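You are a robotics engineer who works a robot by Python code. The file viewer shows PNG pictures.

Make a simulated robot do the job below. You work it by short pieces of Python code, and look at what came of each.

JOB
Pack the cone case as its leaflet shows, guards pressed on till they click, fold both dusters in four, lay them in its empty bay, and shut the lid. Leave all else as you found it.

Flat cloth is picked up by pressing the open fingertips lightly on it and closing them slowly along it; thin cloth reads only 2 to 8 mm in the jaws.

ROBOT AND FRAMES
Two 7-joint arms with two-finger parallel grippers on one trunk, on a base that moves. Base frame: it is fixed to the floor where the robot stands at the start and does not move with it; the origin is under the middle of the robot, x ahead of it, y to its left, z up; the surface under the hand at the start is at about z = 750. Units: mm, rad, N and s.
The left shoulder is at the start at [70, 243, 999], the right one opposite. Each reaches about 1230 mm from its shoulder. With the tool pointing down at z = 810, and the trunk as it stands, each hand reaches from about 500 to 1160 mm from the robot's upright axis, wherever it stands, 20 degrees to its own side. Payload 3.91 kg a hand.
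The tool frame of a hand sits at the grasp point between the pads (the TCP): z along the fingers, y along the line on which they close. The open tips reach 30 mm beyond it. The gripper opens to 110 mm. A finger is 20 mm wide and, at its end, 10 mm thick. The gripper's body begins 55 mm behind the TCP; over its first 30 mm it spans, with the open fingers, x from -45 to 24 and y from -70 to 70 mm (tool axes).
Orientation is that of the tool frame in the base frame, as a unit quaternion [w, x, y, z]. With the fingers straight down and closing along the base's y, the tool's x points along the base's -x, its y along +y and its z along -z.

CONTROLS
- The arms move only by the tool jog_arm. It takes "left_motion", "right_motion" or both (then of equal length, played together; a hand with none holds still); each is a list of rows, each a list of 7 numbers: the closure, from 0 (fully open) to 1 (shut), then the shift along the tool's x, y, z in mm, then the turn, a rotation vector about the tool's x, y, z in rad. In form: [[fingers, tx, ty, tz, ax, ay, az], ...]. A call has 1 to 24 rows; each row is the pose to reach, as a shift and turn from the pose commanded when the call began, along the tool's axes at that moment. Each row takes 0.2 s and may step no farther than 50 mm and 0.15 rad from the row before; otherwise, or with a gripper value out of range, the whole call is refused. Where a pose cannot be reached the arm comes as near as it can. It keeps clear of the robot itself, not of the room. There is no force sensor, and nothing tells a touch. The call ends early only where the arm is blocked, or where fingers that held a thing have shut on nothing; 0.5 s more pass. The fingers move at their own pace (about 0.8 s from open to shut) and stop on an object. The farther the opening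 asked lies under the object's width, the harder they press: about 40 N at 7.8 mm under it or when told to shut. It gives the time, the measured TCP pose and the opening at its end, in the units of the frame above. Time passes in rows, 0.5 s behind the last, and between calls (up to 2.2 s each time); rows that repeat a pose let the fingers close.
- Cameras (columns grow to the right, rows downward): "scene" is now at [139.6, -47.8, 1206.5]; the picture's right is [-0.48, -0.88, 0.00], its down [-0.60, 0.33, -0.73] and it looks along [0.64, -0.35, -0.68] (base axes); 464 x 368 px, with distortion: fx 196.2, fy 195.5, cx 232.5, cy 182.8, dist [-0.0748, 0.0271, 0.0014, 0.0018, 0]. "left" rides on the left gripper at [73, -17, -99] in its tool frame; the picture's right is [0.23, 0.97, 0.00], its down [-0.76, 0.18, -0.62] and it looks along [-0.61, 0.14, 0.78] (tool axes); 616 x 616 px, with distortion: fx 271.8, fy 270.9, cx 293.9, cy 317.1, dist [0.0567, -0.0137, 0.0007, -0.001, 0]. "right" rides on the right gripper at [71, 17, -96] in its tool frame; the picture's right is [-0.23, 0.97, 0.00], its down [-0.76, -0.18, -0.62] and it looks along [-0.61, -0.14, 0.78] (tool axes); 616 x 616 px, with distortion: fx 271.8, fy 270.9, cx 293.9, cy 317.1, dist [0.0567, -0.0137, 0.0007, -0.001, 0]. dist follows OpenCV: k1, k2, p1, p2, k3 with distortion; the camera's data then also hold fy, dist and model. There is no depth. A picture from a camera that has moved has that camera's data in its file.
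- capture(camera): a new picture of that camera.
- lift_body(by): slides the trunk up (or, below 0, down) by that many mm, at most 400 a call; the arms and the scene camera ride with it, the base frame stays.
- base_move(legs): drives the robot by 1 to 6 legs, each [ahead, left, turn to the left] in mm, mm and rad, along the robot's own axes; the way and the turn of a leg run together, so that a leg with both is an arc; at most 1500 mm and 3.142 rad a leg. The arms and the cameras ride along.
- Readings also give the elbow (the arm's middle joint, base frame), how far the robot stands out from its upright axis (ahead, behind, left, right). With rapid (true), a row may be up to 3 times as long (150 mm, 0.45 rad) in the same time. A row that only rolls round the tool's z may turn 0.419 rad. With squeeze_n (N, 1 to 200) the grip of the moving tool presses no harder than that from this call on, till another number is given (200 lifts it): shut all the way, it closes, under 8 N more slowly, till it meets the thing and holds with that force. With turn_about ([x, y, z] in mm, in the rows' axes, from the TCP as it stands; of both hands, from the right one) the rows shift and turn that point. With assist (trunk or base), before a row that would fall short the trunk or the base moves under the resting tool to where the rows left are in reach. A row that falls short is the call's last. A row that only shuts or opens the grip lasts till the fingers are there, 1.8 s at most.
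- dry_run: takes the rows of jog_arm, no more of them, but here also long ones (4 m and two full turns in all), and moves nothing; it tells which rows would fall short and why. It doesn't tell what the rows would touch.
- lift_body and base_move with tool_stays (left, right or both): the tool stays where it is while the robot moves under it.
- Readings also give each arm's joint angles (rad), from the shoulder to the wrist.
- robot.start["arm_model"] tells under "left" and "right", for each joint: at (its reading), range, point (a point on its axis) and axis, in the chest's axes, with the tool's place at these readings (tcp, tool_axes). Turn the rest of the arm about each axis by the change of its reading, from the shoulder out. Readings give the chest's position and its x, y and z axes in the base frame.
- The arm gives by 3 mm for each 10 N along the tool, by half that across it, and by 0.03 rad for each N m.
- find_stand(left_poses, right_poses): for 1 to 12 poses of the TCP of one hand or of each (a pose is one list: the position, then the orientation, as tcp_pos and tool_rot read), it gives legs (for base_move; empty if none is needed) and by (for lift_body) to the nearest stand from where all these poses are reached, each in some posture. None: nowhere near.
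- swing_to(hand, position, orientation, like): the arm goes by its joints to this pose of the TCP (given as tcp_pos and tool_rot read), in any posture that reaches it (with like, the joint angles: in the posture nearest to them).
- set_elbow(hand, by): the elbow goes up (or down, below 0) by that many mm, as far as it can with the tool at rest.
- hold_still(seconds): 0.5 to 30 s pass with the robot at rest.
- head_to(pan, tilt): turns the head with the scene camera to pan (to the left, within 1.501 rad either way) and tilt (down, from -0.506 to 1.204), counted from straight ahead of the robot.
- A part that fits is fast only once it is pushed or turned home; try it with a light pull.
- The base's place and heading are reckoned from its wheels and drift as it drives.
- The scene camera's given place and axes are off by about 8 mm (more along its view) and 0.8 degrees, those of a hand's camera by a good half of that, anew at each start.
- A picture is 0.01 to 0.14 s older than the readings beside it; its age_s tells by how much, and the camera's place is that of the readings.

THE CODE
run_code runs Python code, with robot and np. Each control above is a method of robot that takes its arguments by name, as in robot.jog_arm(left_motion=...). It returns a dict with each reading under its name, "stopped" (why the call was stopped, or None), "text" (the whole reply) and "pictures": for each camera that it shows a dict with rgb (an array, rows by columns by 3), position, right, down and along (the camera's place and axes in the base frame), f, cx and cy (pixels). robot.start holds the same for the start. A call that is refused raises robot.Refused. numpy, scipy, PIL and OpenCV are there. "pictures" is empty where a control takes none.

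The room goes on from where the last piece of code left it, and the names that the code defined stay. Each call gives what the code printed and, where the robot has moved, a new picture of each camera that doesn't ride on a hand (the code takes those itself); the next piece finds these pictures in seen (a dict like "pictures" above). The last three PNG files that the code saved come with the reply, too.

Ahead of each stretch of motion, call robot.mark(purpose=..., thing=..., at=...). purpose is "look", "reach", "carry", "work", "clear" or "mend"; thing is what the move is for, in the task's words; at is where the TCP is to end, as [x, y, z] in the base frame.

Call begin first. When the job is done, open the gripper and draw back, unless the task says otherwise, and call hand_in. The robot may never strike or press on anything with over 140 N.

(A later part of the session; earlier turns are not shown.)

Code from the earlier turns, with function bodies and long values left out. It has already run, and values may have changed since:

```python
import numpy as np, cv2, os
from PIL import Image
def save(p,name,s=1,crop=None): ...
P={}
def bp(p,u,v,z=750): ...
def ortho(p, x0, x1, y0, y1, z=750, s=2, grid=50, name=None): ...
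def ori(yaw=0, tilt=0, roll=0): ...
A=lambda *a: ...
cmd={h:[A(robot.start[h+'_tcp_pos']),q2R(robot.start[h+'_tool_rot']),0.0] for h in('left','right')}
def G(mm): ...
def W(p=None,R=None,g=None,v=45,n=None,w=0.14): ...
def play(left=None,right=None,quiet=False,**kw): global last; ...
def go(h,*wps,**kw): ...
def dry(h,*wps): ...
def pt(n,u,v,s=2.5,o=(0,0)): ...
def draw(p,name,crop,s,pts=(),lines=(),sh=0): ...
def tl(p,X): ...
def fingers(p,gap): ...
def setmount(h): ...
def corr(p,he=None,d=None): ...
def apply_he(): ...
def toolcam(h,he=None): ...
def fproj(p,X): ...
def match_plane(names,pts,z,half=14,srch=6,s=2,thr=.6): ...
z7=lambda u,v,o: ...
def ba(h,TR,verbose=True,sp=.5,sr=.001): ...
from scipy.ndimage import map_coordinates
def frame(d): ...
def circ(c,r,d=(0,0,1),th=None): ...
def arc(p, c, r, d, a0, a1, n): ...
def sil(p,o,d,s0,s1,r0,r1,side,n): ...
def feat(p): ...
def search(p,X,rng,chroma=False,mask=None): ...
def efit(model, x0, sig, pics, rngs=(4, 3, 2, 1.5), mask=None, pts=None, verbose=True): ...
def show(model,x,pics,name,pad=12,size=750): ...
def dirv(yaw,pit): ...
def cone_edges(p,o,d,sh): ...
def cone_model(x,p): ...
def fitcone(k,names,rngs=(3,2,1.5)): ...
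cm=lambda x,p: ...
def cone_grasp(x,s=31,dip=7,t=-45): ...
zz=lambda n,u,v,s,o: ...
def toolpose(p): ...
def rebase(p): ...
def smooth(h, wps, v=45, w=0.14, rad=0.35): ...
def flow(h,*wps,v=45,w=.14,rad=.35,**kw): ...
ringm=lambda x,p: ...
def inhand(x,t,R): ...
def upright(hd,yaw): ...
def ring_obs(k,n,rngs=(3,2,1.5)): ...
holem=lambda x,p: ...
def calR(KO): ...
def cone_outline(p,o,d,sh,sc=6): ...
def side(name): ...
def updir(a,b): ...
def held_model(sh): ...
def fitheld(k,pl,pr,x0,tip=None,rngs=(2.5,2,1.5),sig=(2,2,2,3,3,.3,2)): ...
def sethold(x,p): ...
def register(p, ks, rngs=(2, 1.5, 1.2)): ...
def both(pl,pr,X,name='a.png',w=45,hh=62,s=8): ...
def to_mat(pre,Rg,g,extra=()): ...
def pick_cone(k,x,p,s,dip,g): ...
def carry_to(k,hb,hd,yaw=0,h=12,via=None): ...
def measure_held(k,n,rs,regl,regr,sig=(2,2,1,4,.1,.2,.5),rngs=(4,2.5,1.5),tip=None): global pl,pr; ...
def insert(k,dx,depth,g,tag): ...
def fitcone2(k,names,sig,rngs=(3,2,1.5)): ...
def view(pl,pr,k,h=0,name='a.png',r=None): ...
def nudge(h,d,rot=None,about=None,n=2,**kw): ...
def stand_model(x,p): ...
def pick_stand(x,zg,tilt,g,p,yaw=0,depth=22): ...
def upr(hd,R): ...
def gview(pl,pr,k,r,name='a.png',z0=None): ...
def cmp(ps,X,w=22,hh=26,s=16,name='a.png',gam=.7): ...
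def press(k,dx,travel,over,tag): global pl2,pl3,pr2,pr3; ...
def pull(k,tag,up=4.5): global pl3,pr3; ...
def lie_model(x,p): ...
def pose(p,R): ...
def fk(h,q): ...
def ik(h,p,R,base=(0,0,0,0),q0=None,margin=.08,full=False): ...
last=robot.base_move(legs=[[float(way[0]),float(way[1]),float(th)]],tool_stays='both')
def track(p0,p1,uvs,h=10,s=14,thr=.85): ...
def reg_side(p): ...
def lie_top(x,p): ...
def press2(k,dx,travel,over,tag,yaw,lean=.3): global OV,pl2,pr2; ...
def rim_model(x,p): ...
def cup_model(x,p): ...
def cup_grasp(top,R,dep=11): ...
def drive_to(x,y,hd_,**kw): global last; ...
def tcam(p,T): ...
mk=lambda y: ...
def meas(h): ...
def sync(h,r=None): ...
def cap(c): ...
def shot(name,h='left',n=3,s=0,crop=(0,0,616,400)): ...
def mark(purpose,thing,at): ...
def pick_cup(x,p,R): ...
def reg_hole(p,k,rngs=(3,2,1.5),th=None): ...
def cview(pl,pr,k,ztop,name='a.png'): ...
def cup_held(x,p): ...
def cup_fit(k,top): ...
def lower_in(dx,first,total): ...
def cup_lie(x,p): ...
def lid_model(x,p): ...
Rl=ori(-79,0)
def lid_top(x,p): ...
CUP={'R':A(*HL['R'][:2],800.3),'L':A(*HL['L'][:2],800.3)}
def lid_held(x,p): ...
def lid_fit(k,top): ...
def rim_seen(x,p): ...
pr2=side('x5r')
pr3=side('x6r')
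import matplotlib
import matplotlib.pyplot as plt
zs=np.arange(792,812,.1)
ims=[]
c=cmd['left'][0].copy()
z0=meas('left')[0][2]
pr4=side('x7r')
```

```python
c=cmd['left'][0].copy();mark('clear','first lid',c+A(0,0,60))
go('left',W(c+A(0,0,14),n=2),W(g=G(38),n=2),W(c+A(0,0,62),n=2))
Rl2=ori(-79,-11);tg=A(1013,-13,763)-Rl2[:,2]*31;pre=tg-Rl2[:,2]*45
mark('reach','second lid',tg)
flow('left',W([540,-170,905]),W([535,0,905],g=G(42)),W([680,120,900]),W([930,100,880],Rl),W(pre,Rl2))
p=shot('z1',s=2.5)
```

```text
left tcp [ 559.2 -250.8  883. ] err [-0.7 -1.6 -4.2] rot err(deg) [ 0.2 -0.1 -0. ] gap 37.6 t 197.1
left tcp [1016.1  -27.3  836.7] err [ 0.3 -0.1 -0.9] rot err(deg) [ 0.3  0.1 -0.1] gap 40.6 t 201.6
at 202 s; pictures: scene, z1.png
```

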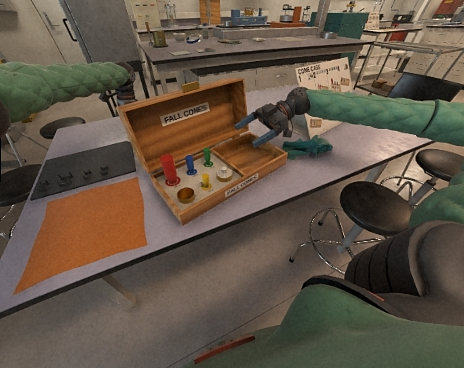

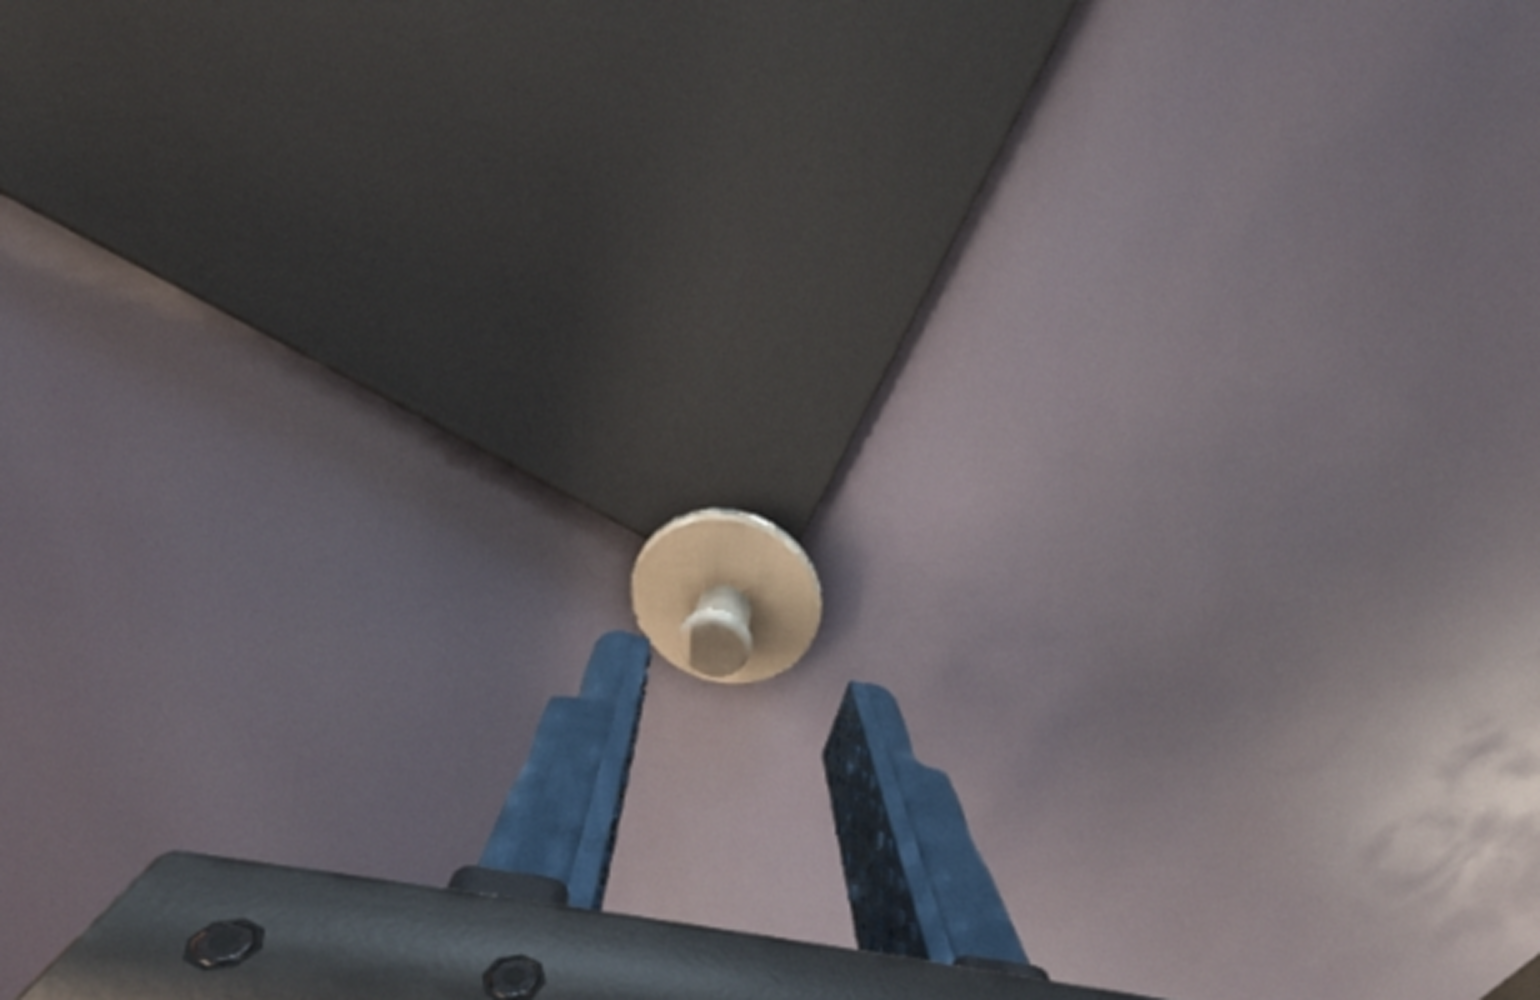

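```python
import inspect
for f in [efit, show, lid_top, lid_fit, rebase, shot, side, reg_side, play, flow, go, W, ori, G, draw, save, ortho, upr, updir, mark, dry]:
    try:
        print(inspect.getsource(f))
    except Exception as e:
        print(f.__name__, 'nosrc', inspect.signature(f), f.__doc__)
save(P['z1'],'z1v',2.5,None)
print(cmd['left'], meas('left'))
```

```text
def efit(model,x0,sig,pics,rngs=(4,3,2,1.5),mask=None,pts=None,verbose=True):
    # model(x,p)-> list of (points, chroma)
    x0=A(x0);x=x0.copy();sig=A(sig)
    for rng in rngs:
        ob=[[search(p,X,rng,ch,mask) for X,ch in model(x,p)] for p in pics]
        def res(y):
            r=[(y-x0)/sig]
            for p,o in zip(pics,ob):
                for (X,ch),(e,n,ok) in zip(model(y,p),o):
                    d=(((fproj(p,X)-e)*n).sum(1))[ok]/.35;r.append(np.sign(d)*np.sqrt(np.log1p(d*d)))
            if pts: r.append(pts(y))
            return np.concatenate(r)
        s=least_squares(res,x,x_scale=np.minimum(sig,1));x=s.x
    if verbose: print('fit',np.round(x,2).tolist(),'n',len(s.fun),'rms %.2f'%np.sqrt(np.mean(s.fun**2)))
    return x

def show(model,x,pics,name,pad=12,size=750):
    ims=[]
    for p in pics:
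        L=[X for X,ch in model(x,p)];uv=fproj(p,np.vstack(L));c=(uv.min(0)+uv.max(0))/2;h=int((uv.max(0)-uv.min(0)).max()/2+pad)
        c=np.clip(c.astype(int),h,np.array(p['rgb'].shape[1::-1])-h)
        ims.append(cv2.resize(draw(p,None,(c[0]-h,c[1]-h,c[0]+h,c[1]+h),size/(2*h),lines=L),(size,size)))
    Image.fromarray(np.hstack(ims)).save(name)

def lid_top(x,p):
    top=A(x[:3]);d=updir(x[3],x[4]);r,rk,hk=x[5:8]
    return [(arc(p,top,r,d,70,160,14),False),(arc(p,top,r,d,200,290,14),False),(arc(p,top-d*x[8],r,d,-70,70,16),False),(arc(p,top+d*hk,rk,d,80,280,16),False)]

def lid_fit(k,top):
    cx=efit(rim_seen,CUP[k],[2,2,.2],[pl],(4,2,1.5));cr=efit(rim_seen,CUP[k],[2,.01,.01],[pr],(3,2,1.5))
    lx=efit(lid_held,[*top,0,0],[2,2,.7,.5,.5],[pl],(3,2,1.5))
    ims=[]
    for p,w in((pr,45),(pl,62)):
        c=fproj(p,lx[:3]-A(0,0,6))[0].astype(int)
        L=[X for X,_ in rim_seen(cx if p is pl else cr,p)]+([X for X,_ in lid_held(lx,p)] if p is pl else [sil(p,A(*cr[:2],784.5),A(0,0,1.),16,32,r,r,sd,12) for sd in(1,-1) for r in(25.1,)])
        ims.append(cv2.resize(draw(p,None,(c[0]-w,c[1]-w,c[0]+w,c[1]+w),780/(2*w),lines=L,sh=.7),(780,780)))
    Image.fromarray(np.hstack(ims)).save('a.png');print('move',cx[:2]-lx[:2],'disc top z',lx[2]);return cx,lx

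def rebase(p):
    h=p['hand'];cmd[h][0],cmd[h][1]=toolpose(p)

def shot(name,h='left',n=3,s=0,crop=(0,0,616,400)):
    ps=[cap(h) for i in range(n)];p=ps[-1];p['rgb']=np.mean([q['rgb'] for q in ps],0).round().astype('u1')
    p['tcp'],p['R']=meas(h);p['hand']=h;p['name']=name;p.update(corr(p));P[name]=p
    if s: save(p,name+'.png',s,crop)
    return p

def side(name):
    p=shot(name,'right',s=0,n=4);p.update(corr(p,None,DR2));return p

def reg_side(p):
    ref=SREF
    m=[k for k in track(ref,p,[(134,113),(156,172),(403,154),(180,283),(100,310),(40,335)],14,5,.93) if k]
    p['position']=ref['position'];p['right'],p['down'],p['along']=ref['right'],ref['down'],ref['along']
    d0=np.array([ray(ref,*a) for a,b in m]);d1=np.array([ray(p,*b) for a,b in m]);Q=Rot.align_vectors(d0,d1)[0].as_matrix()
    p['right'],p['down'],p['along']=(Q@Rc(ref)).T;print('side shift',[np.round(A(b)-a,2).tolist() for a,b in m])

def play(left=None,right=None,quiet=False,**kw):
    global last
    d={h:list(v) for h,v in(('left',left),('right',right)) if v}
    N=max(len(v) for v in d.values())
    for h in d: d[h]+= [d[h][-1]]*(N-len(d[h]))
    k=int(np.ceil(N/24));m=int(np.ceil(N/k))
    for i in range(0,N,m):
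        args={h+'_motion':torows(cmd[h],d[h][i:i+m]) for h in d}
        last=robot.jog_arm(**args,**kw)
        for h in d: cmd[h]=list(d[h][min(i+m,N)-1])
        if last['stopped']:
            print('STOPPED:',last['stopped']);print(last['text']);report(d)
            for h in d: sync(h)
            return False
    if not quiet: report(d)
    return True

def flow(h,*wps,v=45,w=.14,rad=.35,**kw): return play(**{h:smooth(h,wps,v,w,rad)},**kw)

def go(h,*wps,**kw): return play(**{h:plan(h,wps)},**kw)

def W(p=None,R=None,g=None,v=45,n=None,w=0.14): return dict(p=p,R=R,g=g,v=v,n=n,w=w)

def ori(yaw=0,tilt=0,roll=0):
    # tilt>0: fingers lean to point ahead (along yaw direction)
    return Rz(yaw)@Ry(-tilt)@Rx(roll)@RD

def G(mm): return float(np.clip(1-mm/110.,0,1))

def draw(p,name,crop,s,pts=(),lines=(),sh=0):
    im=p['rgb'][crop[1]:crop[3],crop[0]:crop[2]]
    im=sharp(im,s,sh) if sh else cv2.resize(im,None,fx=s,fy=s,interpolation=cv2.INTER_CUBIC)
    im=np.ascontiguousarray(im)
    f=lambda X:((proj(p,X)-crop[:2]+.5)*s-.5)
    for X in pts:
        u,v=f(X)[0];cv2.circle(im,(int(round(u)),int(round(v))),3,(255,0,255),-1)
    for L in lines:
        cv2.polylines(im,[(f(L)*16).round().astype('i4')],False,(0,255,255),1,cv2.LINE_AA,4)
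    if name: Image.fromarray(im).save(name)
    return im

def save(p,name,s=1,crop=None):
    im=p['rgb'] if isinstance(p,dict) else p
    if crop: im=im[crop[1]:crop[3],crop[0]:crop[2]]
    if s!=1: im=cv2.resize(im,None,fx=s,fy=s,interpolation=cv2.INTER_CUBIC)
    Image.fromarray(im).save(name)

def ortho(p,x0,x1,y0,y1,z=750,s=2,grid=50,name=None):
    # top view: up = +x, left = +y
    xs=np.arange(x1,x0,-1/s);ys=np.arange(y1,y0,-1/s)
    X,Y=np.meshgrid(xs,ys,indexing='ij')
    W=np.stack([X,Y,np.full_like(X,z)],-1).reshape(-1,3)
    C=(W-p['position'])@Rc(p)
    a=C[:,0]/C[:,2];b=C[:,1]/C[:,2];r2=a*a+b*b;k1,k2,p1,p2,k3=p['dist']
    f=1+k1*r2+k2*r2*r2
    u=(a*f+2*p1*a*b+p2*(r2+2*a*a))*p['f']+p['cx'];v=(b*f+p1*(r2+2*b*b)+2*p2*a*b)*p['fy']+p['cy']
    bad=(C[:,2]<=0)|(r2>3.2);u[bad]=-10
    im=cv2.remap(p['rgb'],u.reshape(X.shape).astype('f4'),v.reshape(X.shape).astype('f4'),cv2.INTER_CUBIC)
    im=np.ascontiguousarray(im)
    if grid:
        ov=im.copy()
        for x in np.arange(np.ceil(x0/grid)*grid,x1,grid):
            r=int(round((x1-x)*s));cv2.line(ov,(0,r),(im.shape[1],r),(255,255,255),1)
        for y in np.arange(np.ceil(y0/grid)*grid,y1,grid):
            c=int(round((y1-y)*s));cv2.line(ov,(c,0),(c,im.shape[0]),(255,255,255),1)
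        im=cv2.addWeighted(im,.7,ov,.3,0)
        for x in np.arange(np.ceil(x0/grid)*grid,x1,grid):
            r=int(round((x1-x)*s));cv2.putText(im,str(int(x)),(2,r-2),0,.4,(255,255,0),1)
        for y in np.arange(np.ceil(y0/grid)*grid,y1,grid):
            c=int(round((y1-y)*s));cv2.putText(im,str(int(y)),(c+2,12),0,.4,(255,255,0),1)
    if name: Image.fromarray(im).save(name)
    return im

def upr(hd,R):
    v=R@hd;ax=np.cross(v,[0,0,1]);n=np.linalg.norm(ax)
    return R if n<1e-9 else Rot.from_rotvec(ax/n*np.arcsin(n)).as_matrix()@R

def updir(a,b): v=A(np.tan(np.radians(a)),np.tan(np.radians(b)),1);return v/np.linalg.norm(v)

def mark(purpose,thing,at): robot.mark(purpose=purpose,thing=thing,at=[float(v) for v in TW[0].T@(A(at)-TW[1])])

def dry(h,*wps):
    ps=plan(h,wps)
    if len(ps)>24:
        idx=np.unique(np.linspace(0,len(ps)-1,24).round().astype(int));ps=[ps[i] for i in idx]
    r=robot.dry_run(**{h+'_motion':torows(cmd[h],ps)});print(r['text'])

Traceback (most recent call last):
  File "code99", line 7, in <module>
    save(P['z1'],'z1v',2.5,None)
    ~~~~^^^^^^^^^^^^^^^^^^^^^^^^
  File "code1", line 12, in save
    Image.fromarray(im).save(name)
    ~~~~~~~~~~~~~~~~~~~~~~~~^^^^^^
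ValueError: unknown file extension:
at 202 s; pictures: none, as the robot has not moved
```

```python
save(P['z1'],'z1v.png',2.5,(0,0,616,400))
save(P['z1'],'z1w.png',8,(245,195,340,290))
print(cmd['left'], meas('left'))
print(list(P.keys()))
```

```text
[array([1015.8,  -27.2,  837.6]), array([[-0.2,  1. , -0. ],
       [ 1. ,  0.2,  0.2],
       [ 0.2, -0. , -1. ]]), np.float64(0.6181818181818182)] (array([1016.1,  -27.3,  836.7]), array([[-0.2,  1. , -0. ],
       [ 1. ,  0.2,  0.2],
       [ 0.2, -0. , -1. ]]))
['scene0', 'left0', 'right0', 'leaf', 'm1', 'm2', 'b1', 'b2', 'b3', 'b4', 'r1', 'b5', 'r2', 'b6', 'r3', 'b7', 'r4', 'b8', 'r5', 'c1', 'c2l', 'c2r', 'c3l', 'c3r', 'c4l', 'c4r', 'c5l', 'c5r', 'g1', 'g2l', 'g2r', 'g3l', 'g3r', 'g4l', 'g4r', 'g5l', 'g5r', 'y1', 'y2l', 'y2r', 'y3l', 'y3r', 'y4l', 'y4r', 'y5l', 'y5r', 'h1', 'h2l', 'h2r', 'h3l', 'h3r', 'h4l', 'h4r', 'h5l', 'h5r', 'i1', 'i2l', 'i2r', 'i3pl', 'i3pr', 'i4ul', 'i4ur', 'j0', 'j1', 'j1r', 'j2', 'j3l', 'j3r', 'j4l', 'j4r', 'j5pl', 'j5pr', 'j6l', 'j6r', 'k1', 'k2l', 'k2r', 'k3pl', 'k3pr', 'k4l', 'k4r', 'n0', 'n0r', 'n1', 'n1r', 'u1', 'u2l', 'u2r', 'u3l', 'u3r', 'u4', 'v1', 'v2l', 'v2r', 'w0', 'w1', 'w2', 'w3', 'w4l', 'w4r', 'w5l', 'w5r', 'w6', 'x1', 'x2', 'x3l', 'x3r', 'x4l', 'x4r', 'x5l', 'x5r', 'x6l', 'x6r', 'x7l', 'x7r', 'z1']
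at 202 s; pictures: z1v.png, z1w.png
```

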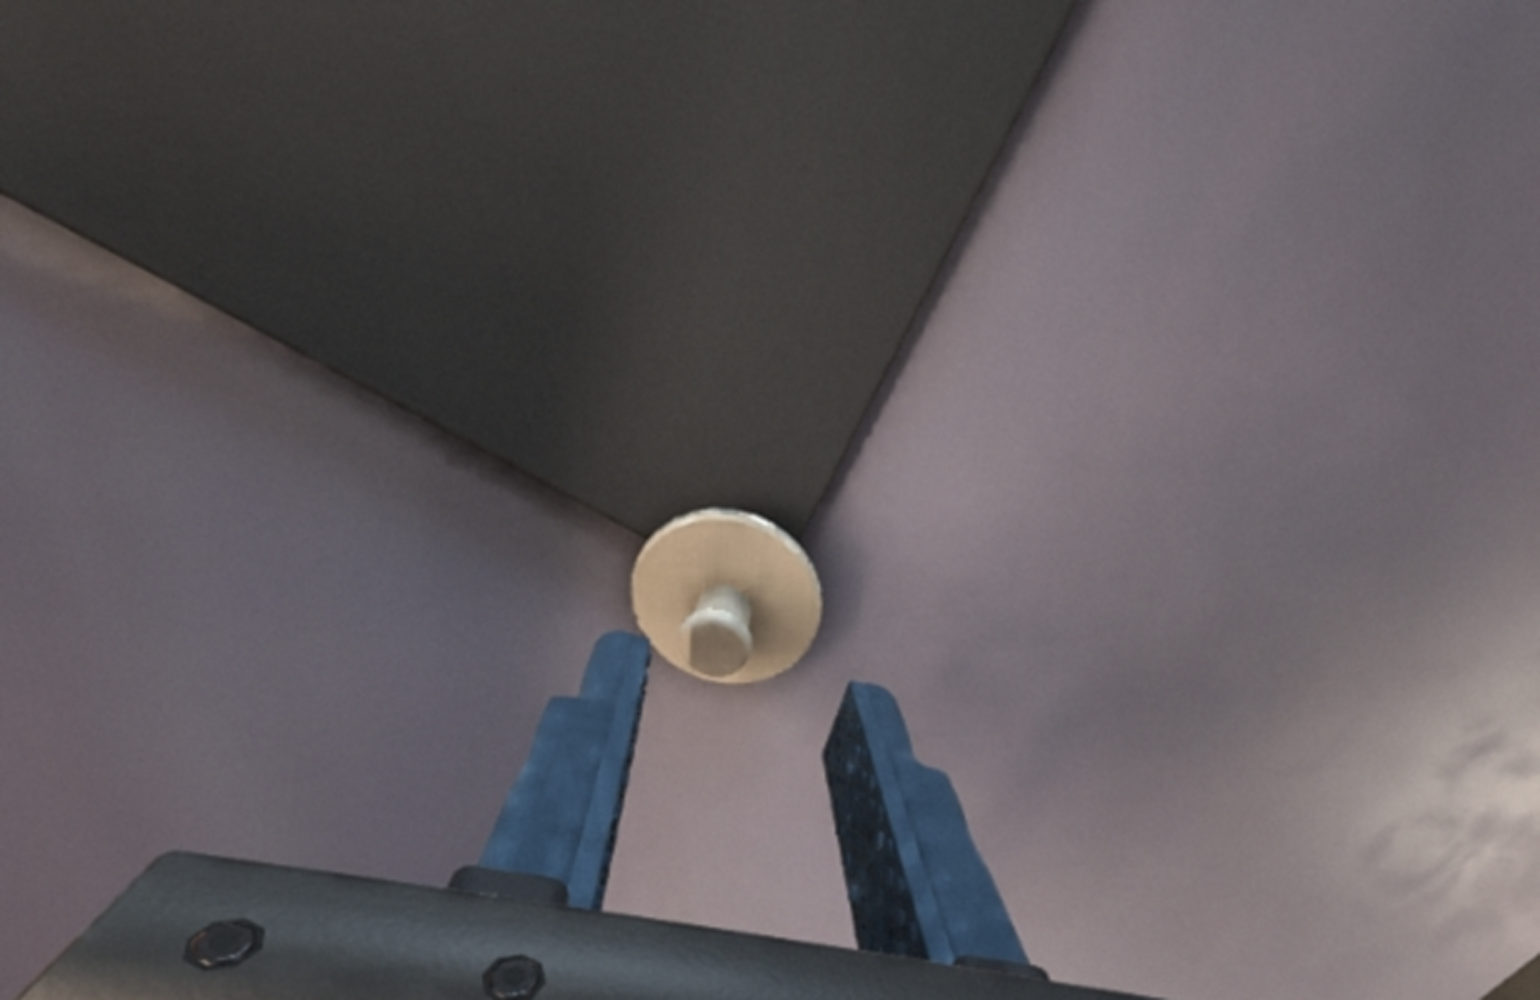

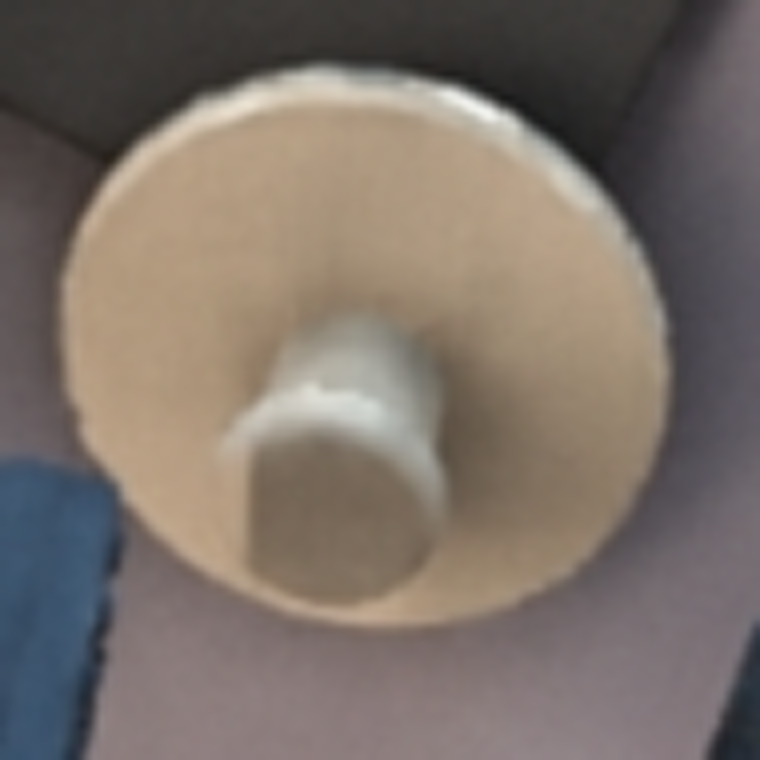

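```python
p=P['z1']
c0=bp(p,245+365/8,195+352/8,762);print(c0, bp(p,245+335/8,195+510/8,780))
for lean in [(3,-10),(0,-15),(5,-18)]:
    x=efit(lid_top,[*c0,*lean,25.12,8.95,18,2.1],[4,4,4,8,8,.03,.1,.1,.1],[p],(5,4,3,2,1.5))
show(lid_top,x,[p,P['x1'],P['v1']],'a.png',pad=14,size=520)
```

```text
[1008.1   -9.8  762. ] [1008.8  -18.7  780. ]
fit [1008.22, -11.96, 762.98, -1.43, -22.99, 25.12, 8.93, 17.98, 2.07] n 64 rms 0.49
fit [1008.22, -11.96, 762.99, -1.44, -23.0, 25.12, 8.93, 17.98, 2.07] n 64 rms 0.46
fit [1008.22, -11.96, 762.99, -1.43, -23.01, 25.12, 8.93, 17.98, 2.07] n 64 rms 0.46
at 202 s; pictures: a.png
```

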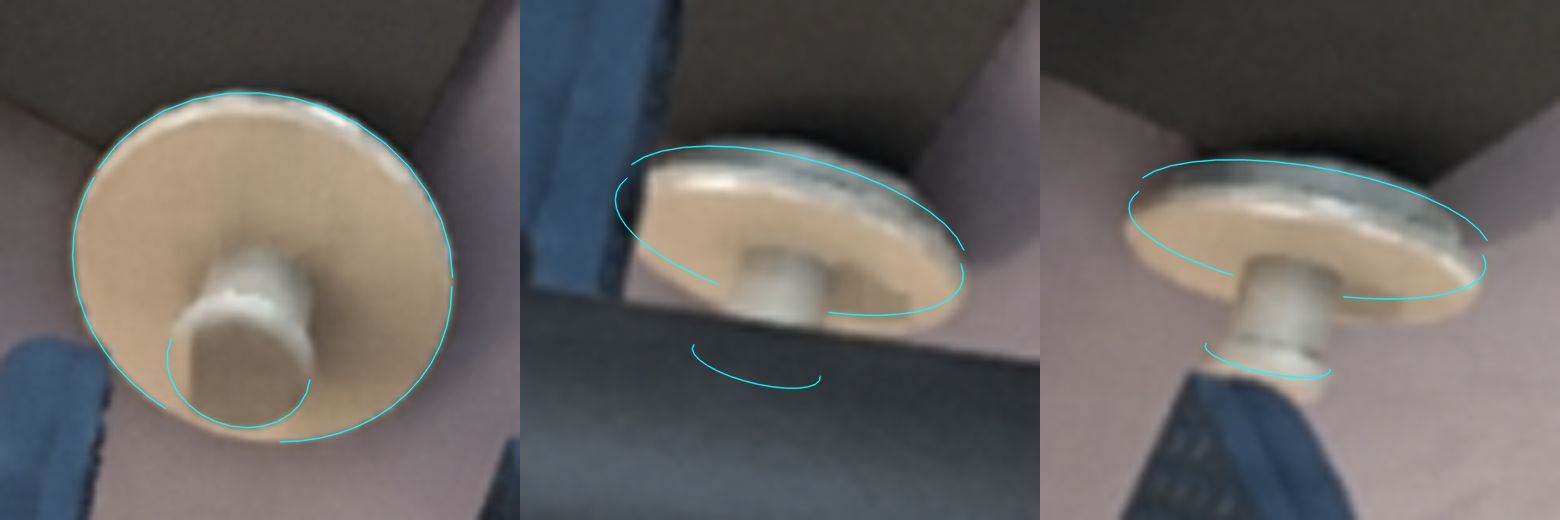

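```python
xz=x.copy()
for n in ['v1','x1']:
    q=P[n];print(n,q['position'])
    def mk(p,uv): return np.ones(len(uv),bool)
    xs=efit(lid_top,[*(xz[:3]+A(1,0,3)),*xz[3:]],[3,3,3,6,6,.03,.1,.1,.1],[q],(3,2,1.5))
    show(lid_top,xs,[q],n+'f.png',pad=14,size=600)
print(p['position'])
save(np.hstack([np.array(Image.open('v1f.png')),np.array(Image.open('x1f.png'))]),'a.png')
```

```text
v1 [865.6 154.4 918.4]
fit [1010.77, -16.33, 763.87, -2.04, -22.31, 25.12, 8.85, 17.93, 2.03] n 62 rms 0.86
x1 [959.7 166.1 938.4]
fit [1008.64, -13.33, 765.2, -1.85, -22.81, 25.12, 8.94, 18.0, 2.07] n 50 rms 0.73
[988.6  20.2 945.9]
at 202 s; pictures: v1f.png, x1f.png, a.png
```

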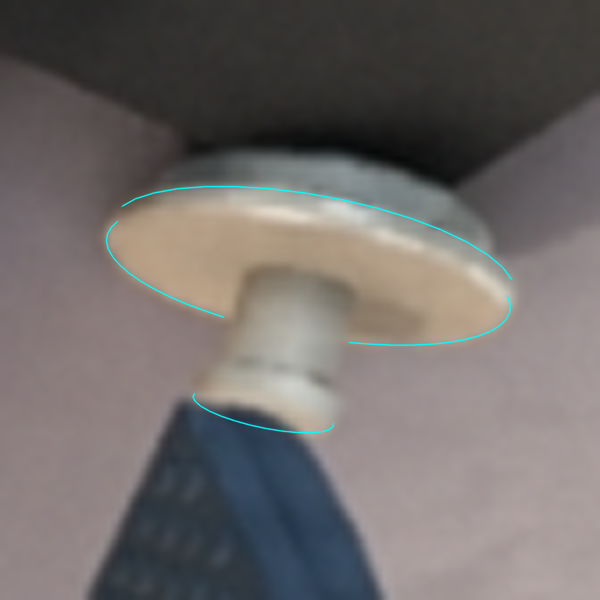

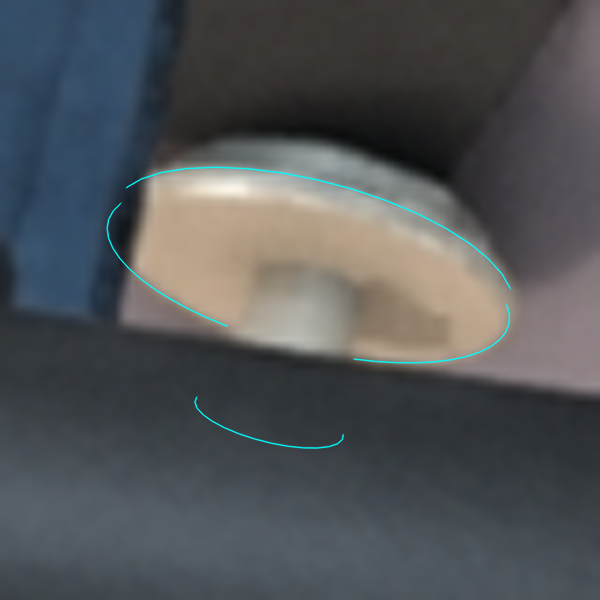

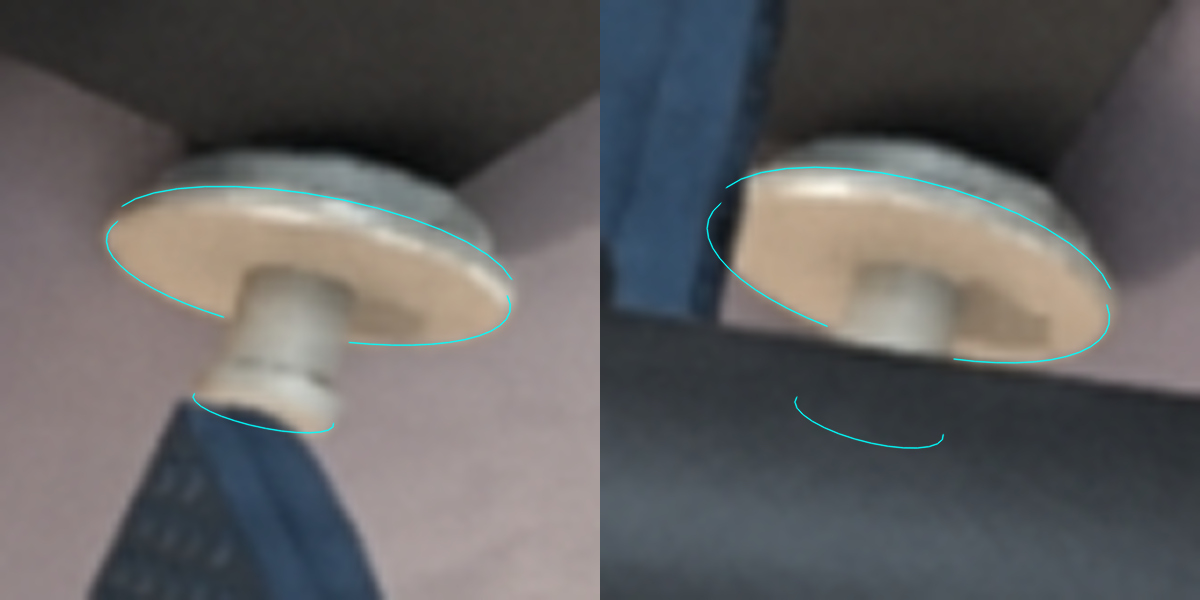

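```python
q=A(last['left_joint angles'])
def segdist(a,b,c,d):
    t=np.linspace(0,1,60);X=a+np.outer(t,b-a);Y=c+np.outer(t,d-c);return np.linalg.norm(X[:,None]-Y[None],axis=2).min()
E=[(A(714,-27,999),A(802,-11,981)),(A(802,-11,981),A(880,-440,981)),(A(714,-27,999),A(793,-457,999))]
d2=updir(-1.6,-23);top2=xz[:3].copy()
for name,(pp,RR) in {'now':(cmd['left'][0],cmd['left'][1]),**{t:(top2+31*(-ori(-85,t)[:,2]),ori(-85,t)) for t in(-11,-15,-19,-23)}}.items():
    e,qq,pts=ik('left',pp,RR,q0=q,full=True)
    print(name,round(e,1),np.round(qq,2),np.round(pts[3]),np.round(pts[4]),np.round(pts[5]),[round(min(segdist(pts[3],pts[4],*x),segdist(pts[4],pts[5],*x))) for x in E])
save(cap('scene'),'s.png',3)
```

```text
now 0.0 [ 1.8 -0.  -2.1  0.7  1.9 -1.6 -0.7] [ 604.  204. 1085.] [ 752.  136. 1078.] [1023.  -63. 1024.] [117, 117, 168]
-11 0.0 [ 1.7  0.  -2.1  0.8  1.9 -1.5 -0.8] [ 607.  225. 1072.] [ 752.  152. 1054.] [1012.  -54.  980.] [105, 105, 168]
-15 0.0 [ 1.7 -0.  -2.1  0.8  1.9 -1.5 -0.8] [ 606.  207. 1070.] [ 752.  134. 1052.] [1013.  -69.  976.] [93, 93, 155]
-19 0.0 [ 1.7 -0.  -2.1  0.7  1.9 -1.6 -0.8] [ 605.  188. 1067.] [ 751.  117. 1049.] [1014.  -84.  972.] [81, 81, 142]
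-23 0.0 [ 1.7 -0.1 -2.2  0.7  1.9 -1.6 -0.8] [ 603.  170. 1062.] [ 750.   99. 1045.] [1016.  -98.  966.] [69, 69, 128]
at 202 s; pictures: s.png
```

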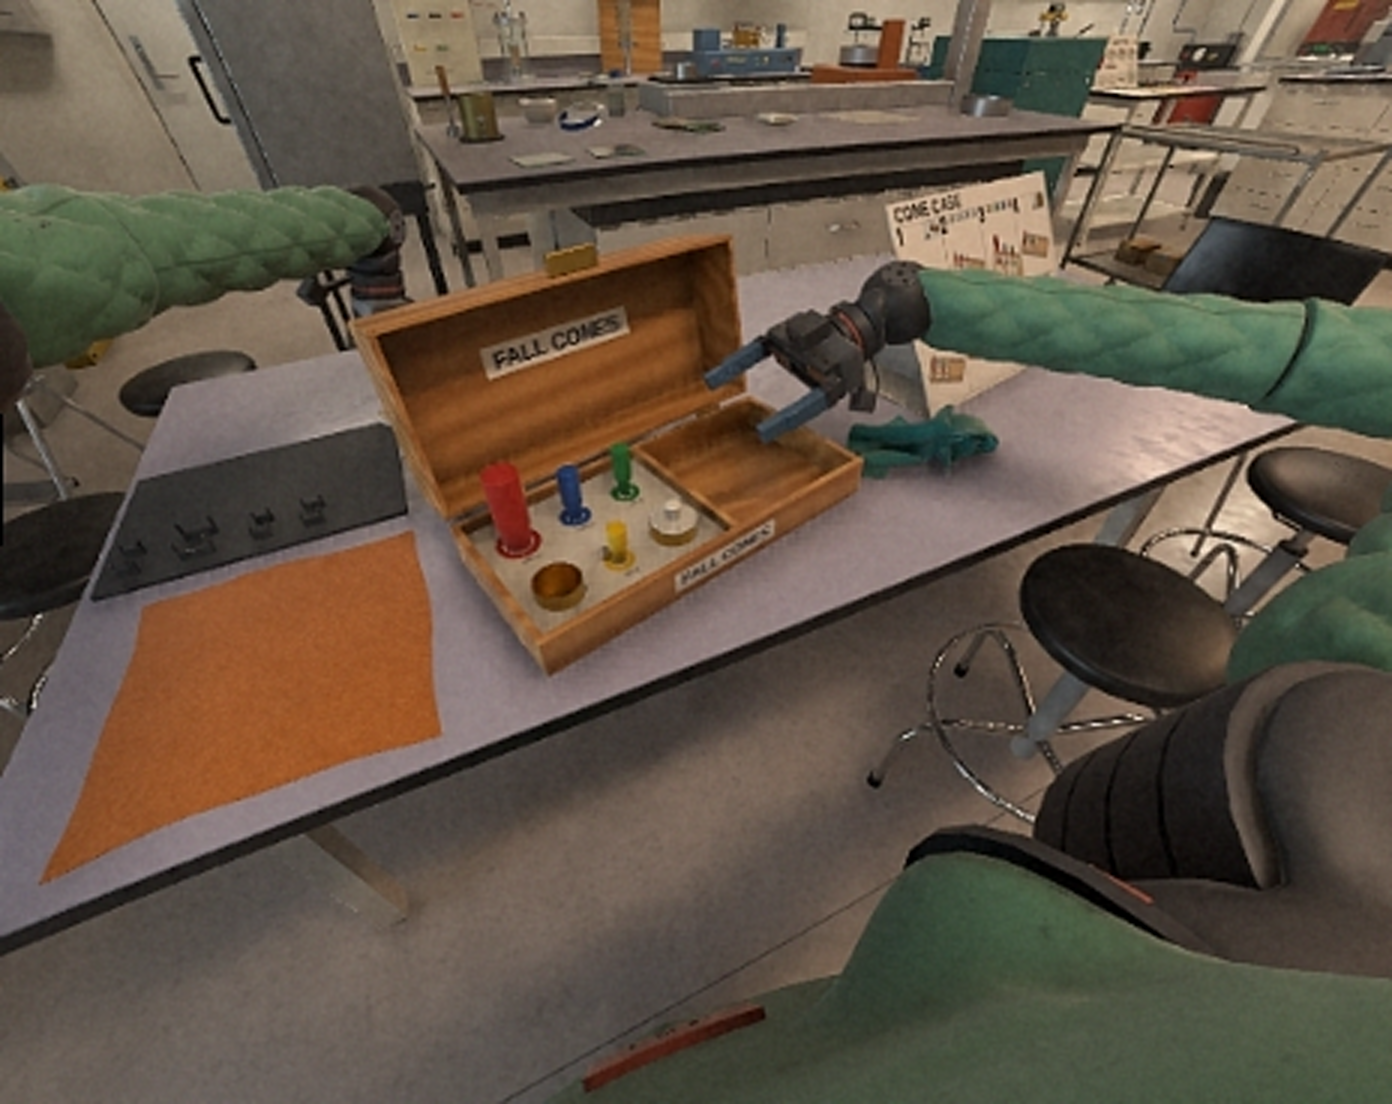

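```python
print(cmd['left'][0]);rebase(P['z1']);print(cmd['left'][0])
Rg=ori(-92,-13);kc=top2+11*d2;tg=kc-22*Rg[:,2];print(tg)
mark('reach','second cup lid',tg)
go('left',W(tg-14*Rg[:,2],Rg,G(34),n=2),W(tg,n=2))
p=shot('z2',s=2.5)
x=efit(lid_top,xz,[3,3,3,4,4,.03,.1,.1,.1],[p],(4,3,2,1.5));tp,tR=toolpose(p)
print('knob in tool',tR.T@(x[:3]+11*updir(x[3],x[4])-tp))
show(lid_top,x,[p],'a.png',pad=25)
```

```text
[1015.8  -27.2  837.6]
[1015.7  -26.5  836.7]
[1007.8  -21.2  794.6]
left tcp [1008.5  -24.   795.3] err [ 0.7 -2.8  0.7] rot err(deg) [ 0.2 -0.2 -0.2] gap 33.6 t 202.7
fit [1008.31, -12.44, 763.08, -0.99, -11.74, 25.12, 8.96, 17.96, 2.06] n 55 rms 0.67
knob in tool [ 3.1 -0.4 22.7]
at 203 s; pictures: scene, z2.png, a.png
```

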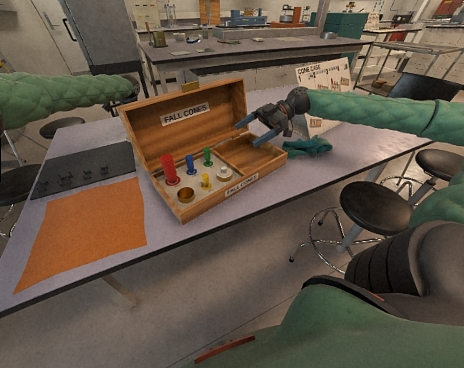

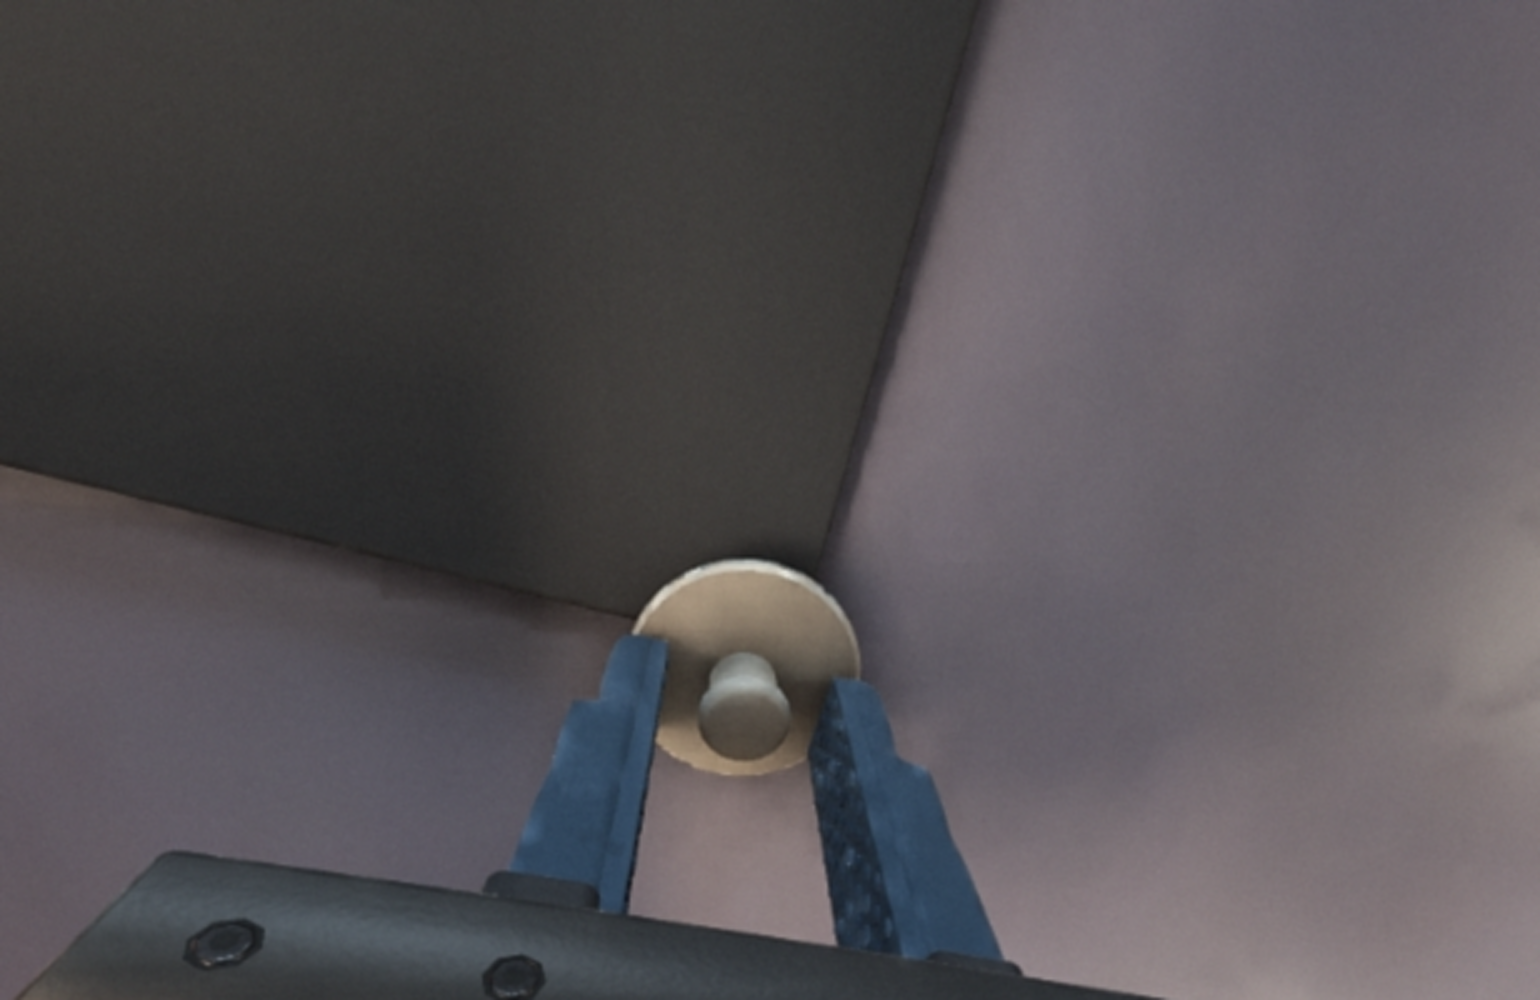

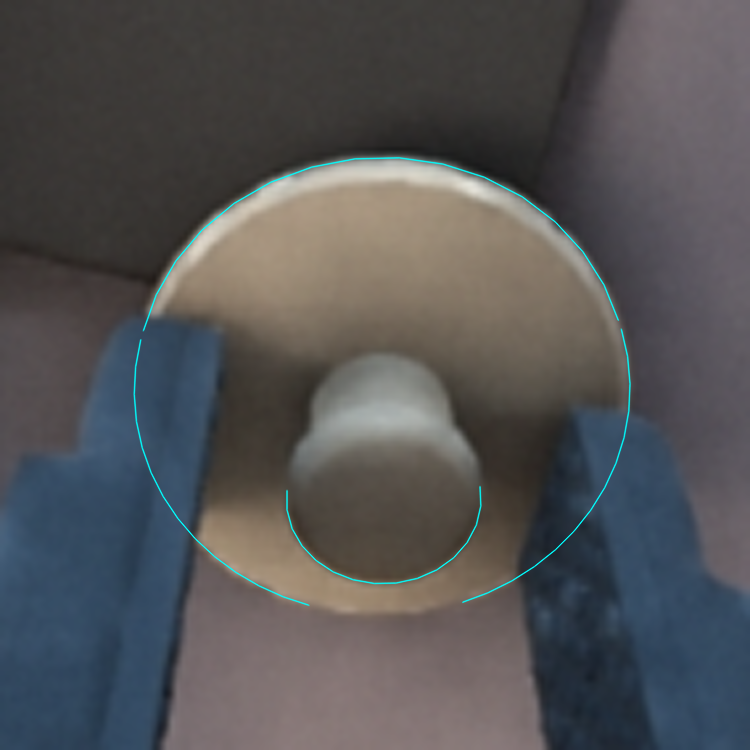

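```python
t1=cmd['left'][0]+2.5*Rg[:,0]-0.6*Rg[:,2]
go('left',W(t1,n=1),W(g=G(22),n=1),W(g=G(8),n=2))
p=shot('z3')
x=efit(lid_top,x,[3,3,3,4,4,.03,.1,.1,.1],[p],(4,3,2,1.5));tp,tR=toolpose(p)
hb=tR.T@(x[:3]-tp);hd=tR.T@updir(x[3],x[4]);print('top in tool',hb,hd*57.3)
show(lid_top,x,[p],'a.png',pad=25)
```

```text
left tcp [1007.9  -21.4  796.1] err [ 0.1 -2.5  0.4] rot err(deg) [ 0.3 -0.2 -0.2] gap 15.8 t 203.8
fit [1008.3, -12.27, 763.39, 0.82, -13.41, 25.13, 8.86, 17.92, 2.03] n 52 rms 0.70
top in tool [ 0.5  0.1 33.6] [ -0.1   1.5 -57.3]
at 204 s; pictures: scene, a.png
```

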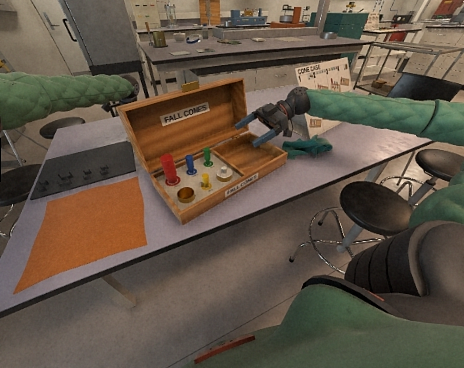

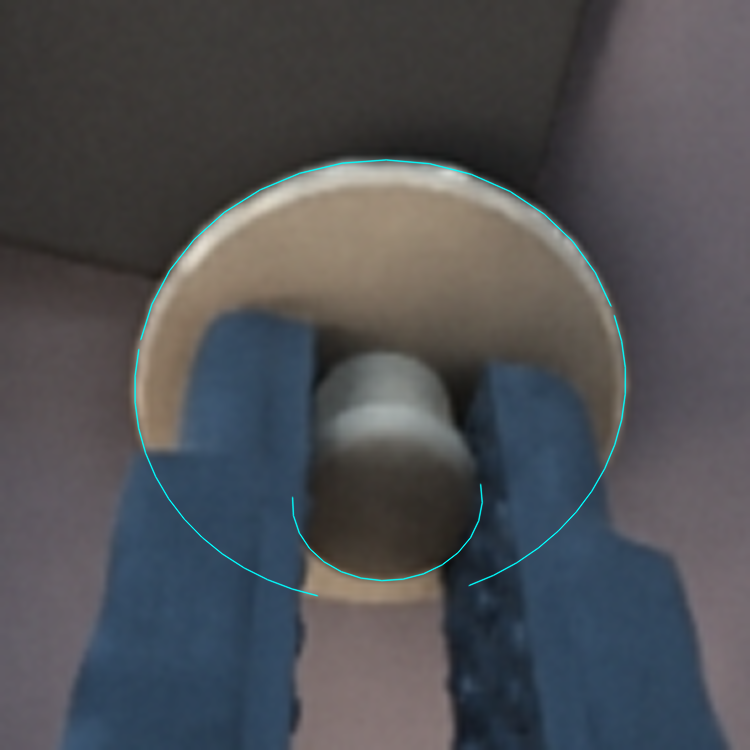

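```python
Rl=ori(-79,0);hb=A(.5,.1,33.6)
goal=A(*CUP['L'][:2],CUP['L'][2]+2.1+19)-Rl@hb;print(goal)
mark('carry','second cup lid',goal-A(0,0,19))
flow('left',W((1000,-10,850),ori(-88,-7)),W((930,115,885),Rl),W((680,125,900)),W((535,0,900)),W(goal+A(0,0,35)),W(goal))
pl=shot('z4l',s=2.5);pr=side('z4r');reg_side(pr);save(pr,'r.png',2.5,(0,0,616,400))
print(toolpose(pl)[0]+toolpose(pl)[1]@hb, CUP)
```

```text
[ 534.7 -113.2  855. ]
left tcp [ 534.5 -115.   850.8] err [-0.1 -1.8 -4.2] rot err(deg) [ 0.2 -0.3 -0.4] gap 15.6 t 208.4
side shift [[0.17, 0.0], [0.0, 0.5], [0.0, 0.0], [0.17, -0.17], [0.33, -0.17], [0.5, -0.17]]
[ 534.3 -113.6  817.2] {'R': array([ 559.2, -249.6,  800.3]), 'L': array([ 534.7, -112.7,  800.3])}
at 208 s; pictures: scene, z4l.png, r.png
```

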